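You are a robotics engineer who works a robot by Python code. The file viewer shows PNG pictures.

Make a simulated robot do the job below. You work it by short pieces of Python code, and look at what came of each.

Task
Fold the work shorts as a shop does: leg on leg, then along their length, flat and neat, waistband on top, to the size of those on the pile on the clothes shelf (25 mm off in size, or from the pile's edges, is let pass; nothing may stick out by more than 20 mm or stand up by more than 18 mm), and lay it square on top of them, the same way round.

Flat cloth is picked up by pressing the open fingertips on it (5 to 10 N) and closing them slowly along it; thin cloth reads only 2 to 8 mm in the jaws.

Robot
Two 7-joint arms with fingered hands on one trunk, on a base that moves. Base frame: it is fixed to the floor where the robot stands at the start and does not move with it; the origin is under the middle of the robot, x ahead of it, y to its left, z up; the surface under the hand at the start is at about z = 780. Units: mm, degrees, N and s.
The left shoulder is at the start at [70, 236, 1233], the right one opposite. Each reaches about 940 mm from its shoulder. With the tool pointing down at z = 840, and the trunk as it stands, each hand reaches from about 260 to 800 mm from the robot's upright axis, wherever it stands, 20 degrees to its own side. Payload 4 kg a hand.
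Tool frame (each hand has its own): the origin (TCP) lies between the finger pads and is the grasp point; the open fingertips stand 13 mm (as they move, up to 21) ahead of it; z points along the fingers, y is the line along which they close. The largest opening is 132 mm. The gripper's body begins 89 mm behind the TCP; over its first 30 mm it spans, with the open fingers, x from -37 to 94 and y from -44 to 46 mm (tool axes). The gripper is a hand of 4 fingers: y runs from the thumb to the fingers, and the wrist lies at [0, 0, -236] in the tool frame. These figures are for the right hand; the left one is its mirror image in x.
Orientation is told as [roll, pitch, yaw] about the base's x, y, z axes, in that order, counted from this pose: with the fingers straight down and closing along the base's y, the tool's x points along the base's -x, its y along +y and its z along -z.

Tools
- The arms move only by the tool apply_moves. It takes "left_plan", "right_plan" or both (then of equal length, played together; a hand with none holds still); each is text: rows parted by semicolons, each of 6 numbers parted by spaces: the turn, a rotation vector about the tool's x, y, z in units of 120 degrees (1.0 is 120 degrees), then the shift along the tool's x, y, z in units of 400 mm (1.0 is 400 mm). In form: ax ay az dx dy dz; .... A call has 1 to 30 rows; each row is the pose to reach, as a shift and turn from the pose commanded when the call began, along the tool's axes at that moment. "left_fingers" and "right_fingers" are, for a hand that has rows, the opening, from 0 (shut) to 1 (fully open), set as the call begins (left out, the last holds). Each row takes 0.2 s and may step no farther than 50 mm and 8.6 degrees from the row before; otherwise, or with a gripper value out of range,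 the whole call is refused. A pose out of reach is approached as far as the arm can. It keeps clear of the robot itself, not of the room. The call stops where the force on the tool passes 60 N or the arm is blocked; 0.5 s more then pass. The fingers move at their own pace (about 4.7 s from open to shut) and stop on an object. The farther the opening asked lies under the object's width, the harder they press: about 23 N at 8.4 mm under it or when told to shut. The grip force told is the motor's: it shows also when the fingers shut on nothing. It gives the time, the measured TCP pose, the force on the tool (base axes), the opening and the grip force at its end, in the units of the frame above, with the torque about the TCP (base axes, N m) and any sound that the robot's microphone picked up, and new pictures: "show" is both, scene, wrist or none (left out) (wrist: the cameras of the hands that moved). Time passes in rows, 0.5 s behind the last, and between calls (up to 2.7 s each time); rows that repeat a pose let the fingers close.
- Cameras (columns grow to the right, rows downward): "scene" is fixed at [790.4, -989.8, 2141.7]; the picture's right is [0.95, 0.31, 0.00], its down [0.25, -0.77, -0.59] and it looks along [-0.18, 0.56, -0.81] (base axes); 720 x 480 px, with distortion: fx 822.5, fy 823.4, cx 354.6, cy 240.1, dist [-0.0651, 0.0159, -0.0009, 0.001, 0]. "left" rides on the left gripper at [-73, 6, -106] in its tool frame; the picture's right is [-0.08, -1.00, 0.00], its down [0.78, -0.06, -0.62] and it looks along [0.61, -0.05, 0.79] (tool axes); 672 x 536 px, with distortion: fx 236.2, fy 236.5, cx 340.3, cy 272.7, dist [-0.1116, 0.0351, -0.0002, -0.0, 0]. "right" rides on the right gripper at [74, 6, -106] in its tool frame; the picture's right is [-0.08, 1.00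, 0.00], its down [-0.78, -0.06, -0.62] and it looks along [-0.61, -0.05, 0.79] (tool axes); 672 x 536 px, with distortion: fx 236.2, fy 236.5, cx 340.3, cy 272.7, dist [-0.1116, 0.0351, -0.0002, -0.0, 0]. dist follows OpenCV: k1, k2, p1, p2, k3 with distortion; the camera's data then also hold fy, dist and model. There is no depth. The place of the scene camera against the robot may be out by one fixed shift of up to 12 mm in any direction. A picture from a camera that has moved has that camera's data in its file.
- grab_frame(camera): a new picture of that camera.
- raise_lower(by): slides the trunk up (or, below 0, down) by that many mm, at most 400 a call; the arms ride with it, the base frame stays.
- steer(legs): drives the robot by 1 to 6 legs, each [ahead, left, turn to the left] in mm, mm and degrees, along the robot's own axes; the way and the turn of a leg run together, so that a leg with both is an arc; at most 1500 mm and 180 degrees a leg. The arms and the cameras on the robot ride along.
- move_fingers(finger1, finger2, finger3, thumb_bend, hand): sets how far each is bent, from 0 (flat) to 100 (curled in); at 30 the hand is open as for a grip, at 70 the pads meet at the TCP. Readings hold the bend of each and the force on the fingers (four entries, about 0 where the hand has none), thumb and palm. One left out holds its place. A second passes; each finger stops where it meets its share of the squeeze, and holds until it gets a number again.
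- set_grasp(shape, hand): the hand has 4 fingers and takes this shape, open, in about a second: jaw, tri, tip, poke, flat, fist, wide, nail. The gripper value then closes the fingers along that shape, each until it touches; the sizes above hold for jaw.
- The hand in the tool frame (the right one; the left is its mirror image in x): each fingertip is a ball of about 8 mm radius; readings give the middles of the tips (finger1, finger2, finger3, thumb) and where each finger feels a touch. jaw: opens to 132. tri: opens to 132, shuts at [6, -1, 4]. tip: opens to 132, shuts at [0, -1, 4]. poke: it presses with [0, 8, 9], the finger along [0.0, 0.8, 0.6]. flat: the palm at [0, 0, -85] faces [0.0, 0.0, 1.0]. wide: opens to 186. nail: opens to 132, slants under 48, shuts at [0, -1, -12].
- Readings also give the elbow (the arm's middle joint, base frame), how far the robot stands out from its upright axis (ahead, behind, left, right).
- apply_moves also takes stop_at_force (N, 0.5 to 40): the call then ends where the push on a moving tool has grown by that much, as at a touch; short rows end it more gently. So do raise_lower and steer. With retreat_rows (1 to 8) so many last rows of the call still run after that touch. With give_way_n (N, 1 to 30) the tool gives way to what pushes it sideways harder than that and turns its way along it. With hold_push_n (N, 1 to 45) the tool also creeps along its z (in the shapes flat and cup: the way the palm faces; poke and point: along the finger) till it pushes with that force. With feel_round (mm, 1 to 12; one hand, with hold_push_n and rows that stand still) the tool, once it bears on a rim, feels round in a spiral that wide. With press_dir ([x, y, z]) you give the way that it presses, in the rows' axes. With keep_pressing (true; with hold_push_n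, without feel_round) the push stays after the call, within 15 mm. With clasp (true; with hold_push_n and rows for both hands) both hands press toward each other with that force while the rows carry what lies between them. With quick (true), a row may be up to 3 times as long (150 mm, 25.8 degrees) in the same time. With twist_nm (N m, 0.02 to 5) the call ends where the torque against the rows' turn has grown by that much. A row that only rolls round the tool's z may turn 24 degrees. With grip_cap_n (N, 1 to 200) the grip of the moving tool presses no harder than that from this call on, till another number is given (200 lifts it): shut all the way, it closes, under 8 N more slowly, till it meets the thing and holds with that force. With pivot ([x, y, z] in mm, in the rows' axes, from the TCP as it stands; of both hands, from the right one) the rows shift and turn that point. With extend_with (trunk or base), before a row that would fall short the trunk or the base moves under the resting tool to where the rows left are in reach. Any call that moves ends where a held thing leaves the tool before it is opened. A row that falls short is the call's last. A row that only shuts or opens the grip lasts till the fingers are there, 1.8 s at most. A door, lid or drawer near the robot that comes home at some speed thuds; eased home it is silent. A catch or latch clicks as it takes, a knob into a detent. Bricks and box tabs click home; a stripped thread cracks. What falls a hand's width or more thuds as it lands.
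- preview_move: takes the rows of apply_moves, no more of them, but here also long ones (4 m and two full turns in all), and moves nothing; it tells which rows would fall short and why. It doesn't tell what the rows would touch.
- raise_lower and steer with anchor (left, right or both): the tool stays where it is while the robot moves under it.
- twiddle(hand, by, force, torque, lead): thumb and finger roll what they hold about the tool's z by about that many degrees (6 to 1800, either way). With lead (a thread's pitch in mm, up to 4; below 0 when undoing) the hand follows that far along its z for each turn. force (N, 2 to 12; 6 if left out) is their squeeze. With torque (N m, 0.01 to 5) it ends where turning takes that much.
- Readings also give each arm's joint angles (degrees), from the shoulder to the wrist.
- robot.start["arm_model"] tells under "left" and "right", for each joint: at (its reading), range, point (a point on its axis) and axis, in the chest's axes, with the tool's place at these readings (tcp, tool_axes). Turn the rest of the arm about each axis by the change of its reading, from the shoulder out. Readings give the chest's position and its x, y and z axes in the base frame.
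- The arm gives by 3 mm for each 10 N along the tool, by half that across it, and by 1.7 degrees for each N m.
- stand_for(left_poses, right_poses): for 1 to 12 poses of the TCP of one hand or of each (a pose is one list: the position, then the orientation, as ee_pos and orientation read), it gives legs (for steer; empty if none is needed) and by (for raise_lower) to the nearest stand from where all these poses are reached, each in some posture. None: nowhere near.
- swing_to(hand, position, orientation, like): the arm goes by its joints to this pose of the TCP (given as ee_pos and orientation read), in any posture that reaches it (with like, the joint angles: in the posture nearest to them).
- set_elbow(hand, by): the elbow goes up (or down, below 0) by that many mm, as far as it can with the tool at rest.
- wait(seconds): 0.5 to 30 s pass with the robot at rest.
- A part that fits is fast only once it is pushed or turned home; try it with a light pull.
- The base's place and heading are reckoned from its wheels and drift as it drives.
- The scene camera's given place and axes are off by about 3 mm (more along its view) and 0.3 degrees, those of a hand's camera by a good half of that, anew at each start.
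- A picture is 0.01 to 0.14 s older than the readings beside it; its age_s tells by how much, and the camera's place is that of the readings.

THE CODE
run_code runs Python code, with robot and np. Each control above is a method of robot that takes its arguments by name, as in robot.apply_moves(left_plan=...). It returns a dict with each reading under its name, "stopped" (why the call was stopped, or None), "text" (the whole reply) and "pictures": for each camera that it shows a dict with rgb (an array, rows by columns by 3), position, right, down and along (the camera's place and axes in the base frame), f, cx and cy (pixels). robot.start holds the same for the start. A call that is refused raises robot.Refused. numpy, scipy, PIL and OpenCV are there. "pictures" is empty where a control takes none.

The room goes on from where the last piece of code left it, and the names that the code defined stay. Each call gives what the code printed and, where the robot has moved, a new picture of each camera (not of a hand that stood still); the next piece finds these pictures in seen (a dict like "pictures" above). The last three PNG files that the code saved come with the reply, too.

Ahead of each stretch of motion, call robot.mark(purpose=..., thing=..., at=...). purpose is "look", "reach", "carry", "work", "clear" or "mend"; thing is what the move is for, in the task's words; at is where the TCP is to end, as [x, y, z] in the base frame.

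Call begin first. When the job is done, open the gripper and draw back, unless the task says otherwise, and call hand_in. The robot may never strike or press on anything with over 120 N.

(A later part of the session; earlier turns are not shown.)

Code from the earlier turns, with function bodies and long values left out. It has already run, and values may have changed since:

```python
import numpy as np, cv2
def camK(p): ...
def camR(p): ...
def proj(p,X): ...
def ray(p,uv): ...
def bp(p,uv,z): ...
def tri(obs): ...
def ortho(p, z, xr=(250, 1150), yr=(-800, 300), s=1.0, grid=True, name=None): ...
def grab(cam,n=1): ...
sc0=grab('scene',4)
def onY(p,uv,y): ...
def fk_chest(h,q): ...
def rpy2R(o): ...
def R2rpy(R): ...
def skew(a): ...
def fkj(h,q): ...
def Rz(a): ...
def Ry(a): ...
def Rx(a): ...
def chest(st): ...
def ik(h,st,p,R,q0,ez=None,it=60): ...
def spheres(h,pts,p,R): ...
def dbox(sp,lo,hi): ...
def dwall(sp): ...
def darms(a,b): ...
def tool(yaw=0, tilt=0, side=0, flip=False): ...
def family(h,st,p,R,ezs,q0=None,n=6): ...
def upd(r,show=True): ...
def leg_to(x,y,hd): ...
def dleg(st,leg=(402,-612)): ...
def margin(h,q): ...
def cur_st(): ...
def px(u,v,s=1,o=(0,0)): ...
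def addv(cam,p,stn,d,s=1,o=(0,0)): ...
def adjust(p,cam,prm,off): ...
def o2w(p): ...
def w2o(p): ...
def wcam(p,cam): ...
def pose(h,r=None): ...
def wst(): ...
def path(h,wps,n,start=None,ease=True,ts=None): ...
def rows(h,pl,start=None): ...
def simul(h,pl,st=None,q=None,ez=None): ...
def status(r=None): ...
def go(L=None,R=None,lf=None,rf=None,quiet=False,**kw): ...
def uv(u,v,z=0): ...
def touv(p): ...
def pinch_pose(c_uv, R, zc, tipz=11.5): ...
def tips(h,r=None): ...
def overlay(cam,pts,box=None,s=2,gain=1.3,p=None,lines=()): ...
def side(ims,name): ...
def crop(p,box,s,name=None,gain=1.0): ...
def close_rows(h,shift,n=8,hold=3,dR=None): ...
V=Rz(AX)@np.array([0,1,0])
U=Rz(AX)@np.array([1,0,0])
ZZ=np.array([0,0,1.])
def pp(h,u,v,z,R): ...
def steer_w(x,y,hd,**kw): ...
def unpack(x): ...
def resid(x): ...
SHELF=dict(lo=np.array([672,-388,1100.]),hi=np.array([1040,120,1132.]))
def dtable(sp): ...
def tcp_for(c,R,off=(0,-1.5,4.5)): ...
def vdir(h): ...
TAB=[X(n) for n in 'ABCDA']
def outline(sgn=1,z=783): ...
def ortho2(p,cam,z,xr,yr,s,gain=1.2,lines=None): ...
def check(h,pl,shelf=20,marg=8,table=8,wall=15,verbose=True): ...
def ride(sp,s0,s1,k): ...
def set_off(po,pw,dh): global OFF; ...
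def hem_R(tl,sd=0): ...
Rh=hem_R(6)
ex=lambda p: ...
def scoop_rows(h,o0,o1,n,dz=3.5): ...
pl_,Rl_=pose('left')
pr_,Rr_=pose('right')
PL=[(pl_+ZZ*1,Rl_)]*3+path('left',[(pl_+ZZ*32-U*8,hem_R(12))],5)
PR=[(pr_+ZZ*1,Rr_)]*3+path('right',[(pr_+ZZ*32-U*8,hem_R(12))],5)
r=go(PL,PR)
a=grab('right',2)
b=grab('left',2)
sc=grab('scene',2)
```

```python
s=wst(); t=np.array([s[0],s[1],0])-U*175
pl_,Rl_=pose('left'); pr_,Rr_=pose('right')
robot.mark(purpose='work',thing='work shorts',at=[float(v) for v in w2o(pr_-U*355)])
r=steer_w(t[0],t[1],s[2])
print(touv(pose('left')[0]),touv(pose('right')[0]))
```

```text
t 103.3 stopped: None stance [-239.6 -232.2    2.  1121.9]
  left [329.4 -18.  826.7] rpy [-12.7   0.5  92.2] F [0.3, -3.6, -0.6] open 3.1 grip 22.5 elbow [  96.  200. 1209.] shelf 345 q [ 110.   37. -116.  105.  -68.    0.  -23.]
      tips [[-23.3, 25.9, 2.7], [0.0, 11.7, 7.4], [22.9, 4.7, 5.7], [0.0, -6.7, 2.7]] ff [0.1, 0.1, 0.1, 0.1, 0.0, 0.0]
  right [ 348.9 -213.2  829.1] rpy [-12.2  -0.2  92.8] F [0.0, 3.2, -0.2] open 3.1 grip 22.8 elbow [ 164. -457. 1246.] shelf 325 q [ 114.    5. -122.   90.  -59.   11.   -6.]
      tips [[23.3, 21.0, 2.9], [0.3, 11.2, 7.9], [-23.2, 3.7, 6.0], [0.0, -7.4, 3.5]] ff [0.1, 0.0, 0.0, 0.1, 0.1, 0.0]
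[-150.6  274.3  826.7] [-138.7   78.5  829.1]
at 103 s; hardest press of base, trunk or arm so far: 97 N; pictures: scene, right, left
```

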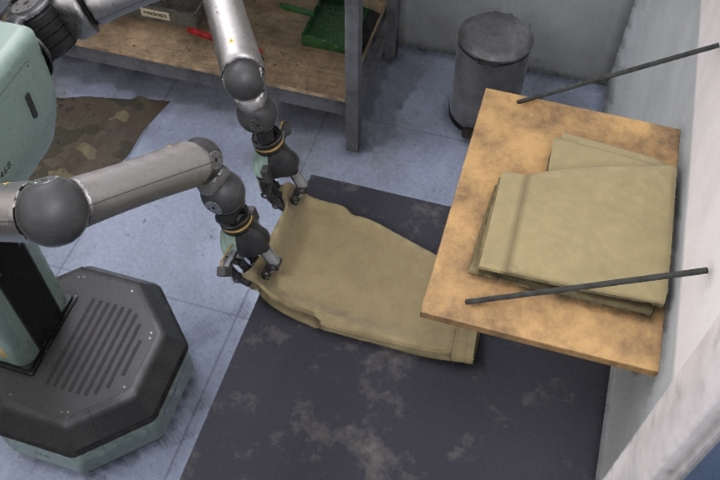

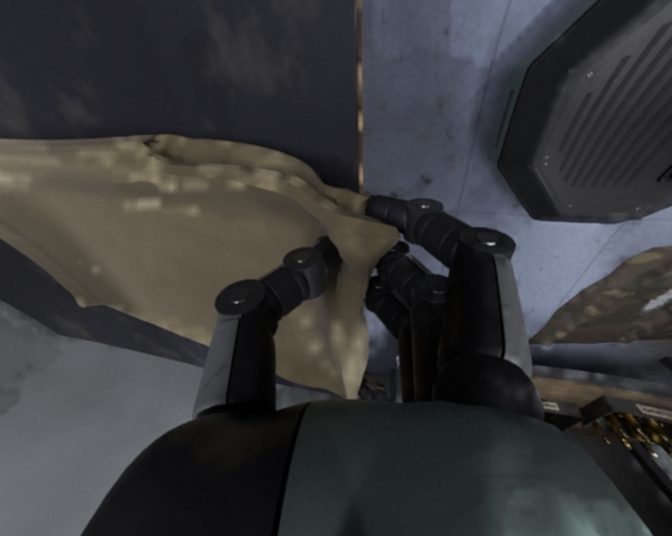

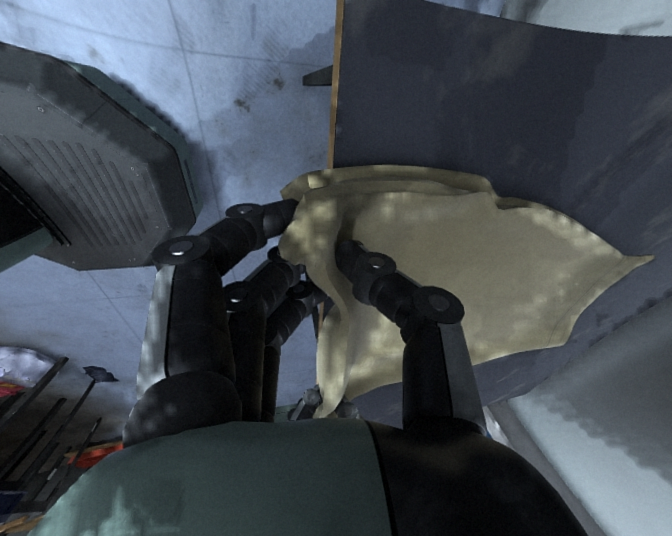

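```python
sc=grab('scene',4); b=grab('left',2)
I1=ortho2(sc,'scene',786,(300,860),(-320,80),1.8,1.3,[]); I2=ortho2(sc0,'scene',1160,(660,1060),(-360,100),1.8,1.1,[])
side([I1,I2],'a.png')
S_=wcam(sc0,'scene'); c4=lambda u,v:px(u,v,4,(410,70))
for z in (1150,1160,1170):
    Pp=bp(S_,[c4(275,792),c4(370,405),c4(470,420),c4(1065,388),c4(1018,935),c4(573,271)],z)
    print(z,Pp[:,:2].round().tolist(),'waist half',np.linalg.norm(Pp[0]-Pp[1]).round(),'len',np.linalg.norm(Pp[0]-Pp[4]).round(),'fold w',np.linalg.norm(Pp[3]-Pp[4]).round())
print('shelf',bp(S_,[c4(305,72),c4(1083,238),c4(993,1210),c4(42,968),c4(225,925),c4(432,127)],1130))
print('left leg foot',bp(wcam(b,'left'),[(303,77),(303,85)],0))
```

```text
1150 [[755.0, -296.0], [750.0, -104.0], [789.0, -99.0], [1014.0, -8.0], [1021.0, -275.0], [814.0, -7.0]] waist half 192.0 len 266.0 fold w 267.0
1160 [[756.0, -303.0], [750.0, -113.0], [789.0, -108.0], [1012.0, -18.0], [1018.0, -282.0], [814.0, -17.0]] waist half 190.0 len 263.0 fold w 264.0
1170 [[756.0, -310.0], [751.0, -122.0], [789.0, -117.0], [1010.0, -28.0], [1016.0, -289.0], [814.0, -27.0]] waist half 188.0 len 261.0 fold w 262.0
shelf [[ 682.4   94.5 1130. ]
 [1019.   100.6 1130. ]
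 [1028.2 -374.9 1130. ]
 [ 692.6 -381.4 1130. ]
 [ 750.6 -343.9 1130. ]
 [ 742.2   78.3 1130. ]]
left leg foot [[379.   96.7   0. ]
 [379.8  75.6   0. ]]
at 104 s; hardest press of base, trunk or arm so far: 97 N; pictures: a.png
```

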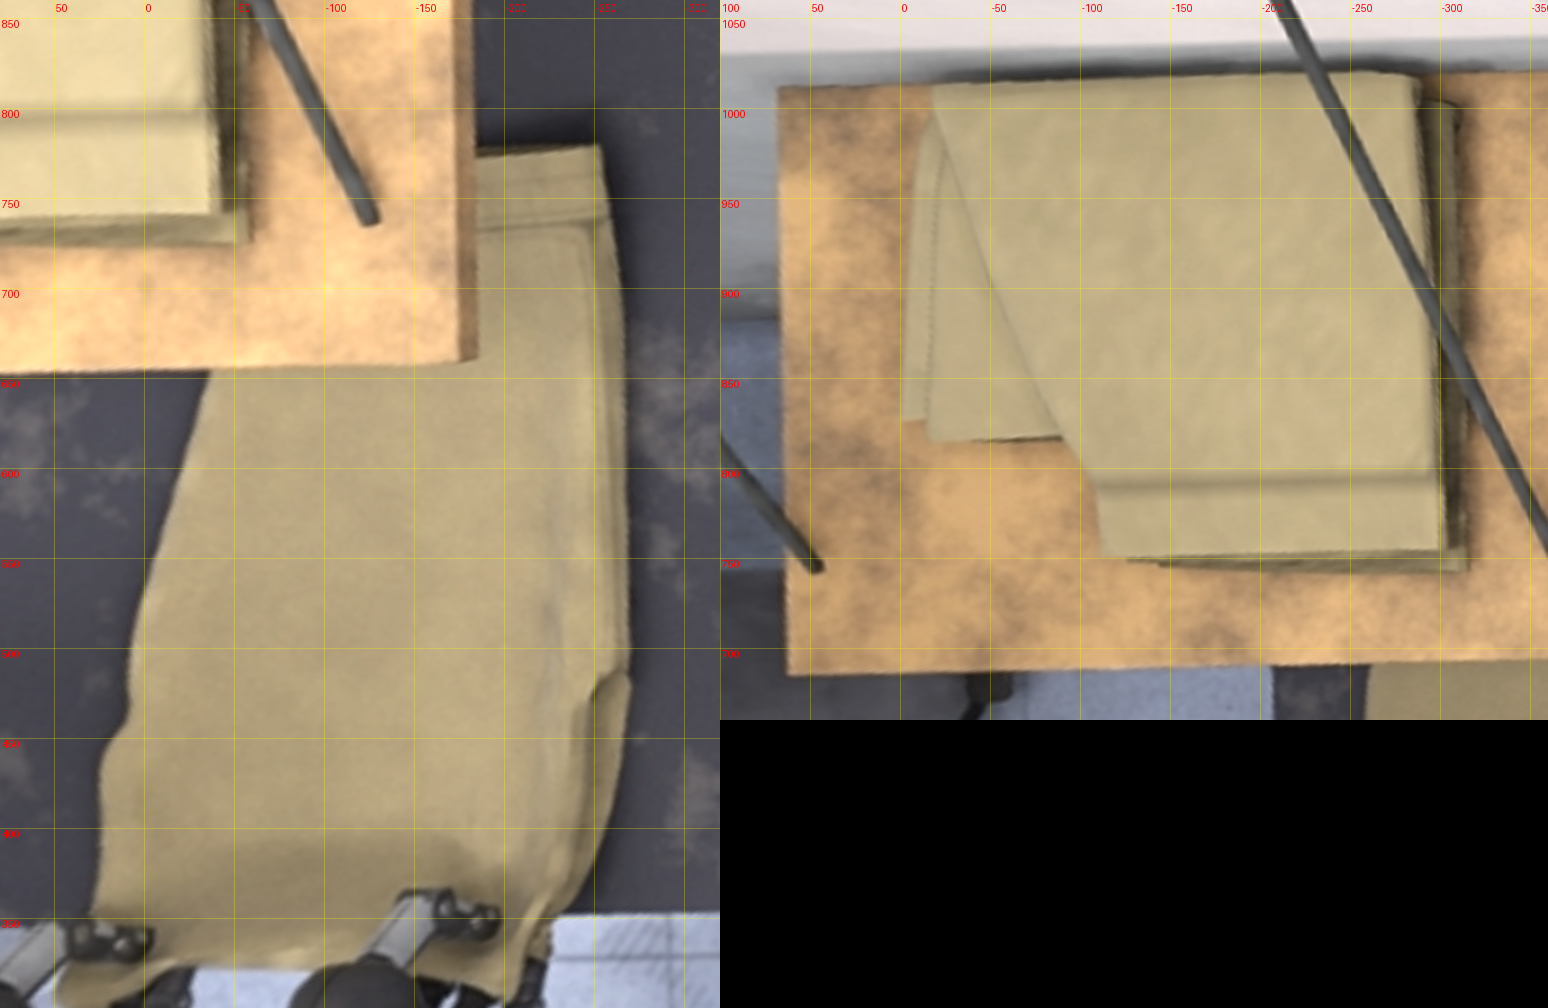

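```python
pl_,Rl_=pose('left'); pr_,Rr_=pose('right')
Rv=hem_R(0)
PL=path('left',[(pl_-U*180-V*2+ZZ*24,Rv)],10); PR=path('right',[(pr_-U*182+V*1.5+ZZ*23,Rv)],10)
ok1,o=check('right',PR); ok2,ol=check('left',PL,marg=7); print(ok1,ok2,min(darms(x['sp'],y['sp']) for x,y in zip(o,ol)))
print(robot.preview_move(left_plan=rows('left',PL),right_plan=rows('right',PR))['text'])
assert ok1 and ok2
robot.mark(purpose='work',thing='work shorts',at=[float(v) for v in w2o(PR[-1][0])])
r=go(PL,PR)
sc=grab('scene',3); ortho2(sc,'scene',786,(120,680),(-340,120),2,1.3,[TAB]).save('a.png')
```

```text
right err 0 shelf 331 wall 658 table 74 end q [ 117.   10. -111.  116.  -65.   17.   14.] elbow [ 155. -486. 1269.]
   joint margin 19 elbow z [1247, 1257, 1265, 1269]
left err 0 shelf 352 wall 673 table 75 end q [ 115.   44. -111.  132.  -76.   11.   -4.] elbow [  62.  237. 1226.]
   joint margin 8 elbow z [1209, 1216, 1222, 1226]
True True 36.8104010959558
every row is in reach
left fingertips at the last pose, as now bent (base frame): [[106.0, -6.0, 847.0], [121.0, -29.0, 842.0], [129.0, -51.0, 844.0], [140.0, -28.0, 847.0]]
right fingertips at the last pose, as now bent (base frame): [[128.0, -244.0, 848.0], [137.0, -221.0, 843.0], [144.0, -198.0, 845.0], [156.0, -220.0, 848.0]]
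t 106.0 stopped: None stance [-239.6 -232.1    2.  1122.9]
  left [150.  -27.8 850.6] rpy [-0.1  0.1 92.1] F [0.7, -3.6, -0.4] open 2.9 grip 22.5 elbow [  58.  233. 1238.] shelf 474 q [ 118.   43. -114.  133.  -73.   11.   -3.]
      tips [[-23.3, 25.9, 2.7], [0.0, 11.7, 7.4], [22.9, 4.7, 5.7], [0.0, -6.7, 2.7]] ff [0.1, 0.0, 0.0, 0.1, 0.0, 0.1]
  right [ 167.  -218.5  852.2] rpy [-0.4 -0.2 92.3] F [0.6, 3.9, -0.7] open 3.1 grip 22.7 elbow [ 155. -489. 1269.] shelf 459 q [ 117.   11. -110.  117.  -65.   16.   15.]
      tips [[23.3, 21.0, 2.9], [-0.6, 13.2, 8.7], [-23.2, 3.7, 6.0], [-0.2, -5.9, 1.1]] ff [0.0, 0.0, 0.0, 0.0, 0.0, 0.0]
   >> ["left joints allow a turn about the tool's z of: [170.0, -170.0]", "right joints allow a turn about the tool's z of: [160.0, -200.0]", 'hardest press of base, trunk or arm so far: 97 N', 'stops so far: 1']
at 106 s; hardest press of base, trunk or arm so far: 97 N; pictures: scene, right, left, a.png
```

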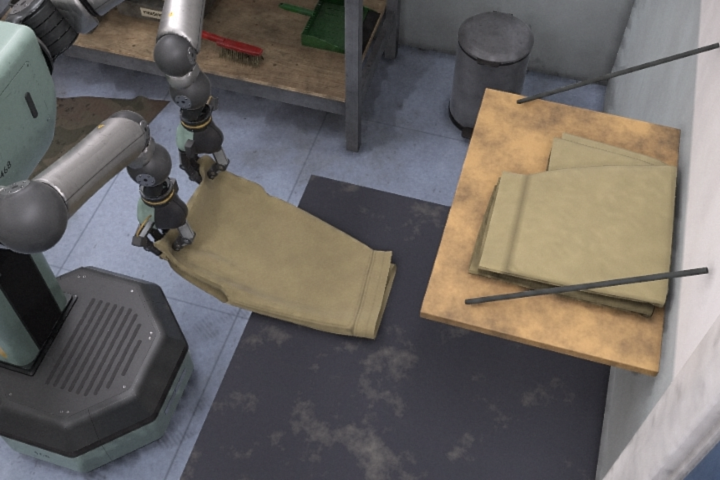

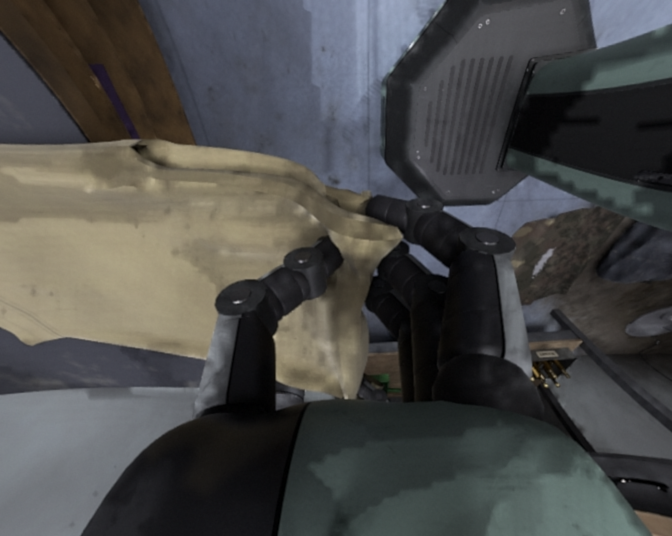

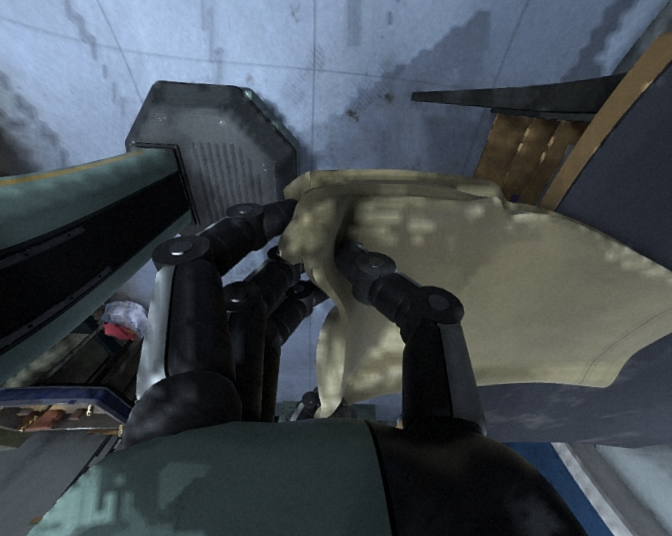

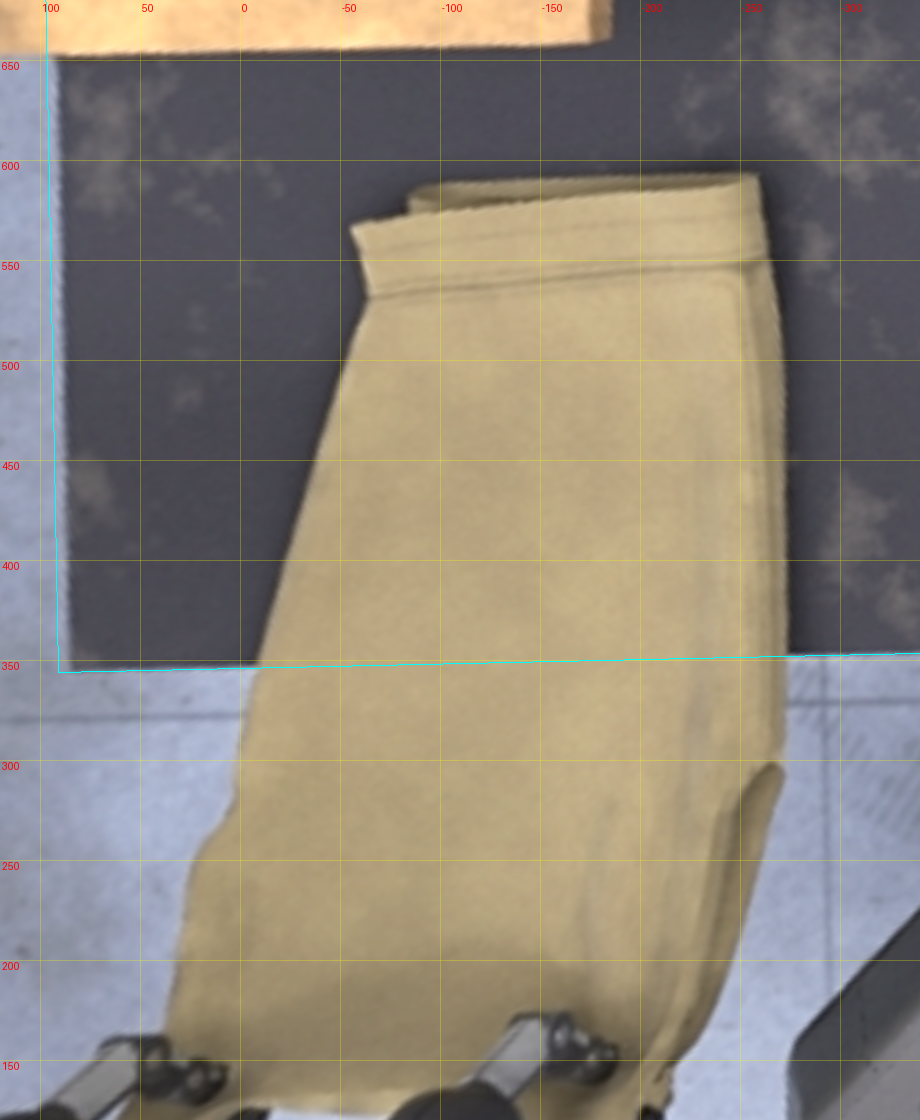

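```python
pl_,Rl_=pose('left'); pr_,Rr_=pose('right')
def arcpts(p0,dv):
    x0=pr_[0]; out=[]
    for x,z,tl in ((153,856,0),(190,905,0),(250,942,0),(320,955,2),(390,935,5),(445,880,9),(470,815,13)):
        q=p0+U*(x-x0)+V*dv; q[2]=z+(p0[2]-pr_[2]); out.append((q,hem_R(tl)))
    return out
PL=path('left',arcpts(pl_,-1.5),22); PR=path('right',arcpts(pr_,1.5),22)
ok1,o=check('right',PR); ok2,ol=check('left',PL,marg=5); print(ok1,ok2,min(darms(x['sp'],y['sp']) for x,y in zip(o,ol)))
print([round(min(dbox(spheres(h,ik(h,wst(),*P[k],oo[k]['q'],ez)[2],*P[k]),**SHELF) for ez in (1100,1300) for k in (10,14,18,21))) for h,P,oo in (('left',PL,ol),('right',PR,o))])
print(robot.preview_move(left_plan=rows('left',PL),right_plan=rows('right',PR))['text'])
assert ok1 and ok2
robot.mark(purpose='work',thing='work shorts',at=[float(v) for v in w2o(PR[-1][0])])
r=go(PL,PR)
sc=grab('scene',3); ortho2(sc,'scene',790,(220,680),(-340,120),2,1.3,[TAB]).save('a.png')
```

```text
right err 0 shelf 206 wall 527 table 57 end q [ 105.   -9. -132.   51.  -55.   27.  -23.] elbow [ 170. -377. 1190.]
   joint margin 14 elbow z [1270, 1290, 1308, 1310, 1288, 1250, 1215, 1190]
left err 0 shelf 223 wall 539 table 56 end q [ 106.   21. -123.   71.  -60.   13.  -37.] elbow [ 144.  117. 1198.]
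   joint margin 4 elbow z [1239, 1258, 1278, 1286, 1276, 1249, 1220, 1197]
True False 32.478385477245425
[223, 206]
every row is in reach
left fingertips at the last pose, as now bent (base frame): [[410.0, 4.0, 804.0], [425.0, -19.0, 802.0], [434.0, -42.0, 806.0], [443.0, -18.0, 811.0]]
right fingertips at the last pose, as now bent (base frame): [[431.0, -233.0, 805.0], [441.0, -209.0, 802.0], [448.0, -186.0, 806.0], [458.0, -209.0, 812.0]]
Traceback (most recent call last):
  File "code63", line 12, in <module>
    assert ok1 and ok2
           ^^^^^^^^^^^
AssertionError
at 106 s; hardest press of base, trunk or arm so far: 97 N; pictures: scene
```

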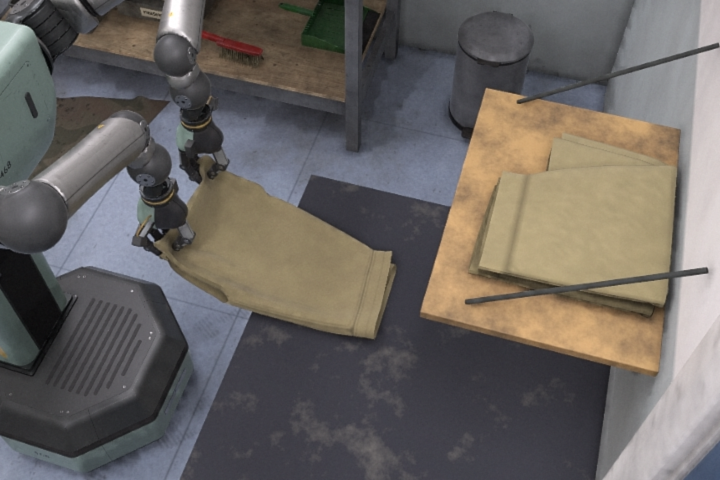

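```python
robot.mark(purpose='work',thing='work shorts',at=[float(v) for v in w2o(PR[-1][0])])
r=go(PL,PR)
sc=grab('scene',3); ortho2(sc,'scene',790,(220,680),(-340,120),2,1.3,[TAB]).save('a.png')
```

```text
t 111.1 stopped: None stance [-239.6 -232.1    2.  1121.9]
  left [453.1 -17.1 813.2] rpy [-12.8   0.1  92.4] F [-0.1, -0.8, 0.7] open 2.1 grip 22.9 elbow [ 141.  115. 1205.] shelf 228 q [ 107.   20. -125.   72.  -59.   14.  -36.]
      tips [[-22.5, 24.9, 2.8], [-0.1, 13.2, 8.0], [23.2, 2.4, 5.9], [0.0, -6.7, 2.7]] ff [0.1, 0.0, 0.0, 0.0, 0.1, 0.0]
  right [ 470.3 -205.4  813.4] rpy [-12.6   0.3  92.3] F [-0.5, 0.3, 2.9] open 1.3 grip 22.8 elbow [ 172. -382. 1182.] shelf 211 q [ 103.   -8. -127.   50.  -60.   24.  -27.]
      tips [[23.1, 20.5, 2.6], [-0.3, 13.1, 8.7], [-22.9, 1.5, 4.9], [-0.3, -5.5, 2.8]] ff [0.0, 0.0, 0.1, 0.0, 0.1, 0.0]
   >> ["left joints allow a turn about the tool's z of: [150.0, -220.0]", "right joints allow a turn about the tool's z of: [230.0, -160.0]", 'hardest press of base, trunk or arm so far: 97 N', 'stops so far: 1']
at 111 s; hardest press of base, trunk or arm so far: 97 N; pictures: scene, right, left, a.png
```

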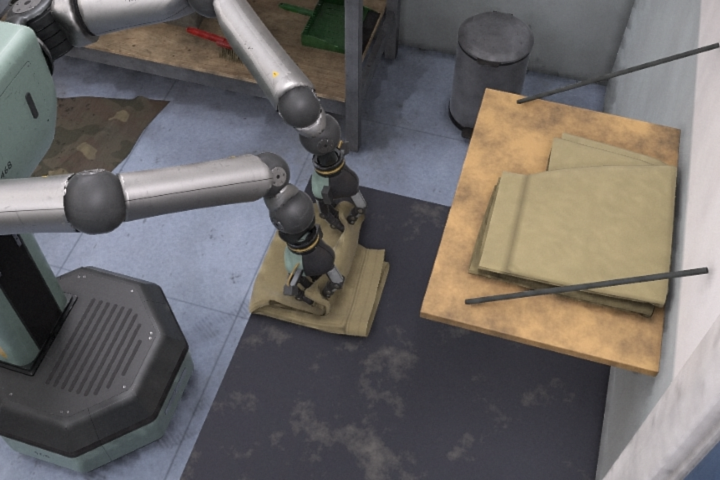

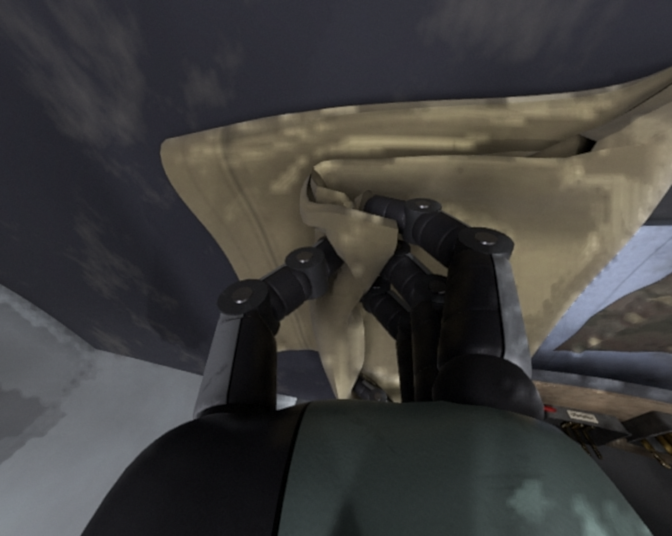

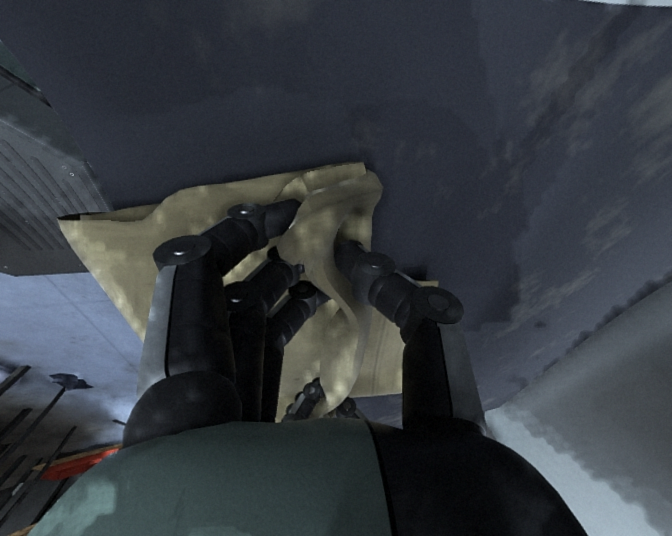

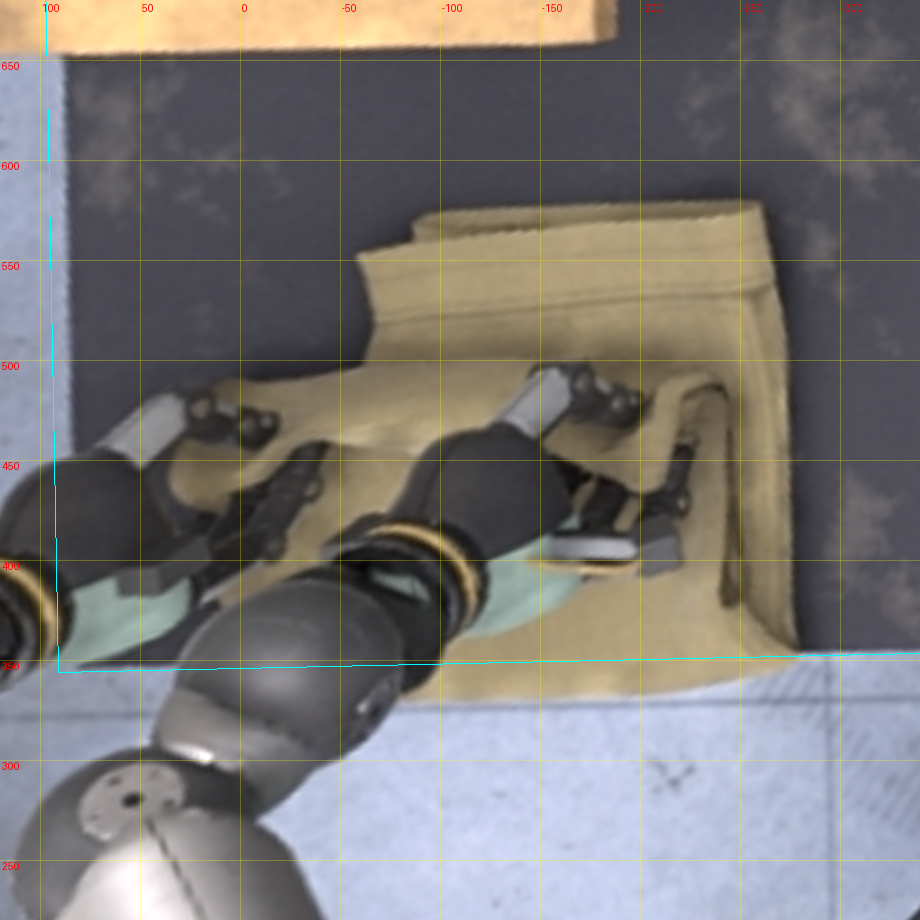

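```python
pl_,Rl_=pose('left'); pr_,Rr_=pose('right')
def pts2(p0,lst):
    out=[]
    for x,z,tl in lst:
        q=p0+U*(x-pr_[0]); q[2]=z; out.append((q,hem_R(tl)))
    return out
lst=((440,865,10),(390,905,6),(358,915,4),(395,895,7),(425,855,10),(438,818,12))
PL=path('left',pts2(pl_,lst),15); PR=path('right',pts2(pr_,lst),15)
ok1,o=check('right',PR); ok2,ol=check('left',PL,marg=5); assert ok1 and ok2
robot.mark(purpose='work',thing='work shorts',at=[float(v) for v in w2o(PR[-1][0])])
r=go(PL,PR)
sc=grab('scene',3); ortho2(sc,'scene',790,(220,680),(-340,120),2,1.3,[TAB]).save('a.png')
```

```text
right err 0 shelf 210 wall 530 table 61 end q [ 105.   -3. -123.   60.  -61.   19.  -23.] elbow [ 175. -406. 1197.]
   joint margin 11 elbow z [1186, 1222, 1258, 1247, 1213]
left err 0 shelf 227 wall 543 table 61 end q [ 109.   24. -124.   80.  -60.   11.  -33.] elbow [ 133.  136. 1212.]
   joint margin 11 elbow z [1209, 1238, 1266, 1256, 1227]
t 114.6 stopped: None stance [-239.6 -232.1    2.  1121.8]
  left [421.  -17.6 817.5] rpy [-12.   -0.2  92.1] F [0.1, -0.9, -0.1] open 2.1 grip 22.8 elbow [ 131.  137. 1212.] shelf 256 q [ 109.   24. -123.   81.  -61.   10.  -33.]
      tips [[-22.5, 24.9, 2.8], [-0.1, 13.2, 8.0], [23.2, 2.4, 5.9], [0.0, -6.7, 2.7]] ff [0.0, 0.1, 0.0, 0.0, 0.0, 0.0]
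  right [ 436.9 -207.2  817.1] rpy [-12.    0.1  92. ] F [-0.3, 0.6, 1.0] open 0.4 grip 23.1 elbow [ 174. -410. 1201.] shelf 241 q [ 106.   -3. -123.   62.  -61.   18.  -21.]
      tips [[23.1, 20.5, 2.6], [-0.3, 13.1, 8.7], [-22.9, 1.5, 4.9], [-0.3, -5.5, 2.8]] ff [0.0, 0.0, 0.0, 0.0, 0.0, 0.1]
   >> ["left joints allow a turn about the tool's z of: [150.0, -210.0]", "right joints allow a turn about the tool's z of: [210.0, -170.0]", 'hardest press of base, trunk or arm so far: 97 N', 'stops so far: 1']
at 115 s; hardest press of base, trunk or arm so far: 97 N; pictures: scene, right, left, a.png
```

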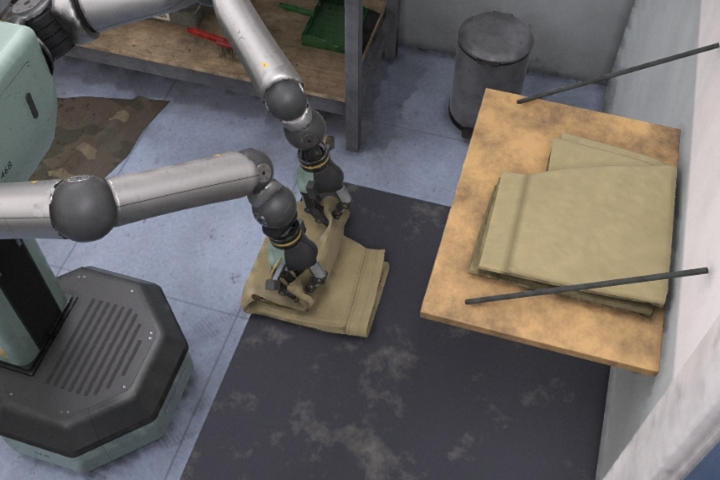

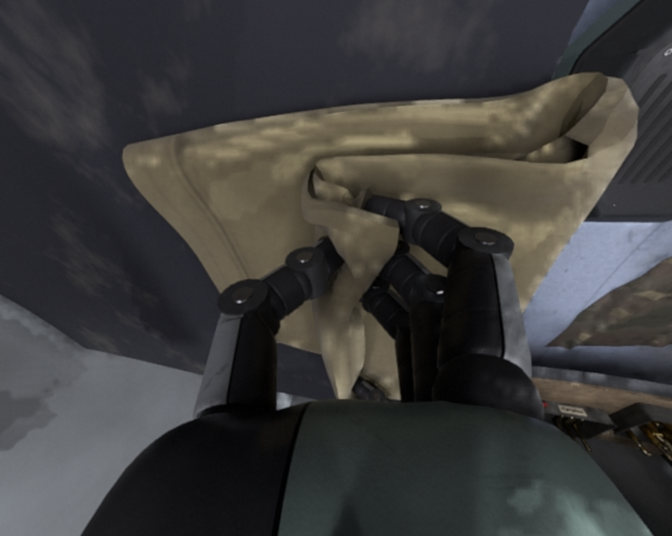

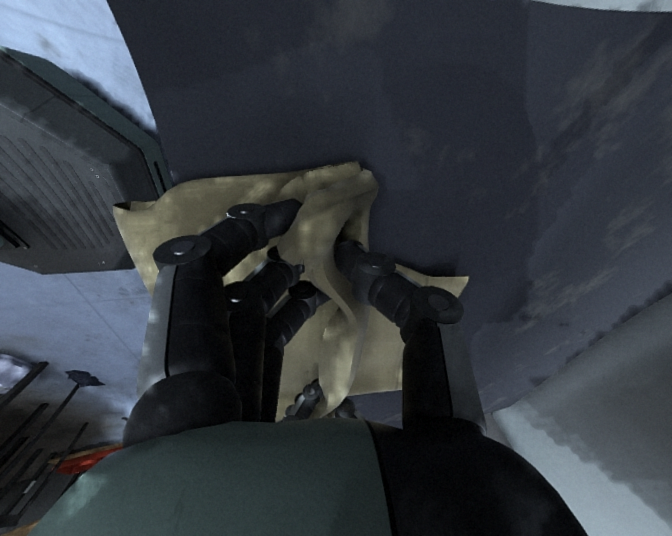

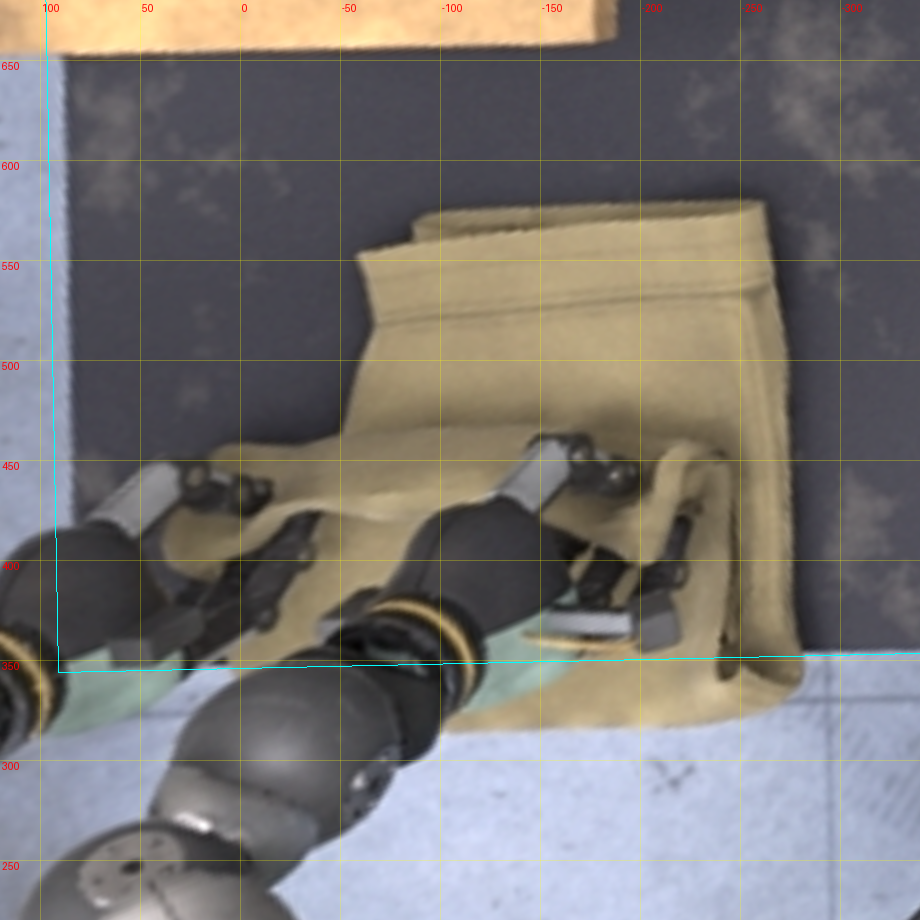

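```python
def brush(h):
    T=tips(h); f0=T[1].copy(); out=[]
    prof=[(0,2,14),(1,4,17),(3,5,20),(8,6,23),(18,6,25),(32,6,26),(48,6,26),(64,6,26),(78,7,26),(88,14,26),(90,32,27),(80,58,30),(55,80,35),(20,92,41)]
    for i,(dx,dz,tl) in enumerate(prof):
        o=min(60,2+28*0.2*(i+0.5)); R=hem_R(tl); yf=max(12,o/2+7.5)
        out.append((f0+U*dx+ZZ*dz-R@np.array([0,yf,6.5]),R))
    return out
PL=brush('left'); PR=brush('right')
ok1,o=check('right',PR); ok2,ol=check('left',PL,marg=5); print(ok1,ok2)
print([round(min(dbox(spheres(h,ik(h,wst(),*P[k],oo[k]['q'],ez)[2],*P[k]),**SHELF) for ez in (1100,1300) for k in (8,10,12))) for h,P,oo in (('left',PL,ol),('right',PR,o))])
assert ok1 and ok2
robot.mark(purpose='clear',thing='work shorts',at=[float(v) for v in w2o(PR[-1][0])])
r=go(PL,PR,lf=60/132,rf=60/132)
sc=grab('scene',3); ortho2(sc,'scene',790,(220,680),(-340,120),2,1.3,[TAB]).save('a.png')
```

```text
right err 0 shelf 172 wall 464 table 59 end q [ 117.    5. -120.   85.  -58.  -12.   -9.] elbow [ 157. -454. 1265.]
   joint margin 13 elbow z [1201, 1210, 1196, 1170, 1242]
left err 0 shelf 187 wall 475 table 60 end q [ 118.   35. -121.  102.  -54.  -18.  -26.] elbow [  87.  193. 1251.]
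   joint margin 23 elbow z [1210, 1212, 1204, 1197, 1241]
True True
[187, 172]
t 118.5 stopped: None stance [-239.6 -232.2    2.  1122.4]
  left [452.7 -15.4 929.2] rpy [-40.9   0.   92.1] F [0.0, 0.0, -0.5] open 60.1 grip 0.0 elbow [  82.  192. 1258.] shelf 249 q [ 120.   35. -122.  103.  -53.  -17.  -25.]
      tips [[-22.8, 38.1, 5.6], [-0.5, 37.2, 4.8], [22.5, 37.8, 4.6], [-0.4, -39.8, 3.2]] ff [0.1, 0.0, 0.1, 0.1, 0.1, 0.1]
  right [ 469.4 -206.1  927.7] rpy [-41.   -0.4  92.3] F [0.6, -0.8, -0.1] open 60.3 grip 0.0 elbow [ 162. -469. 1252.] shelf 235 q [ 114.    7. -115.   86.  -62.  -15.  -11.]
      tips [[23.0, 37.7, 4.5], [-0.6, 38.6, 4.8], [-22.3, 38.2, 6.1], [-0.1, -39.5, 3.3]] ff [0.0, 0.1, 0.0, 0.1, 0.0, 0.1]
   >> ["left joints allow a turn about the tool's z of: [150.0, -210.0]", "right joints allow a turn about the tool's z of: [200.0, -180.0]", 'hardest press of base, trunk or arm so far: 97 N', 'stops so far: 1']
at 119 s; hardest press of base, trunk or arm so far: 97 N; pictures: scene, right, left, a.png
```

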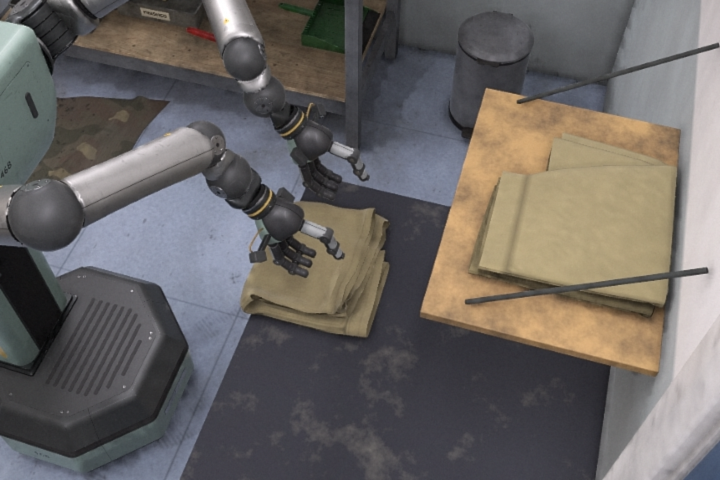

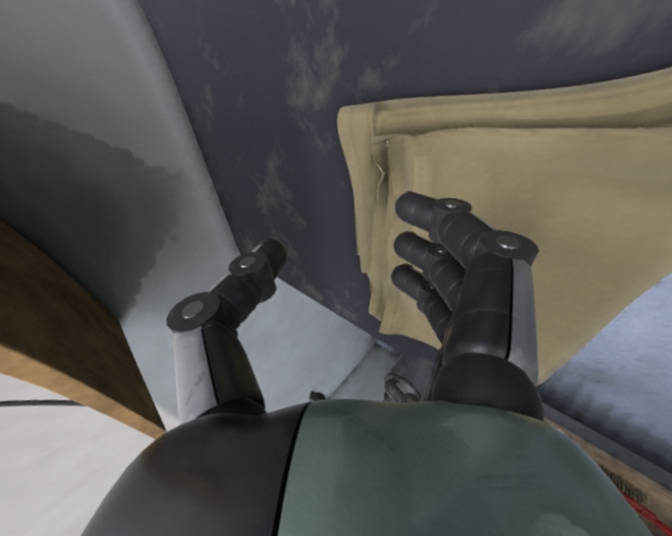

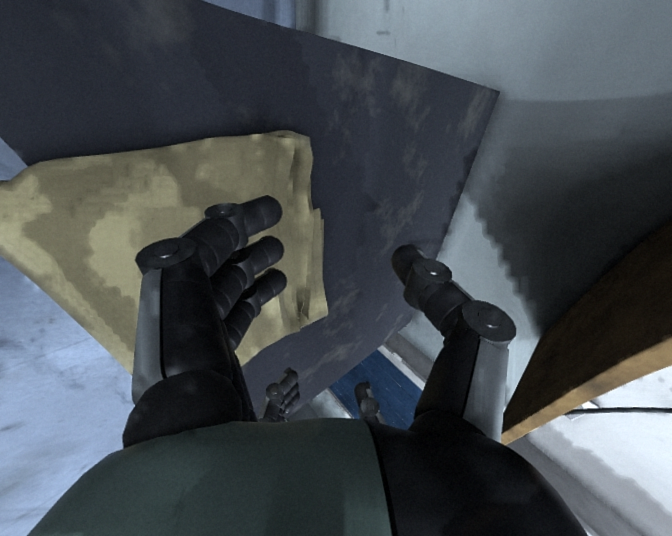

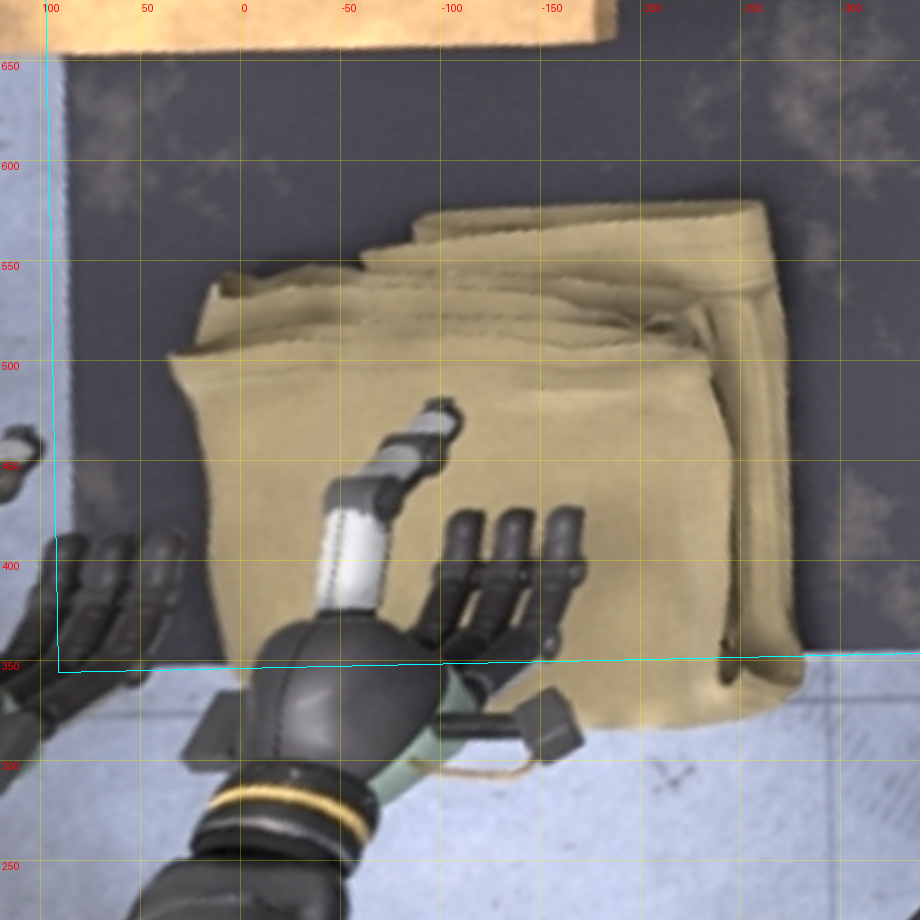

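```python
a=grab('right',4); b=grab('left',4); sc=grab('scene',3)
def shelf_lines(z=1130,th=18):
    S_=wcam(sc0,'scene'); C4=bp(S_,[c4(305,72),c4(1083,238),c4(993,1210),c4(42,968)],z)
    top=list(C4)+[C4[0]]; bot=[p-[0,0,th] for p in top]; out=[top,bot]
    for foot,tp in ((c4(225,925),c4(1190,800)),(c4(432,127),px(1436,92,2))):
        F=bp(S_,[foot],z+3)[0]; d=ray(S_,tp)[0]; n=Rz(1.3)@np.array([0,1,0.]); t=((F-S_['position'])@n)/(d@n); out.append([F,S_['position']+d*t])
    return out
SL=shelf_lines(); print(SL[2],SL[3])
overlay('right',[],(0,60,400,536),2.2,1.3,p=a,lines=SL+[TAB]).save('a.png')
overlay('left',[],(272,60,672,536),2.2,1.3,p=b,lines=SL+[TAB]).save('b.png')
TT=np.r_[tips('left'),tips('right')]
overlay('scene',TT,(230,130,420,330),5,1.4,p=sc).save('c.png')
```

```text
[array([ 750.7, -345.8, 1133. ]), array([1024. , -339.6, 1329. ])] [array([ 742.3,   75.2, 1133. ]), array([1014.7,   81.3, 1327.2])]
at 119 s; hardest press of base, trunk or arm so far: 97 N; pictures: a.png, b.png, c.png
```

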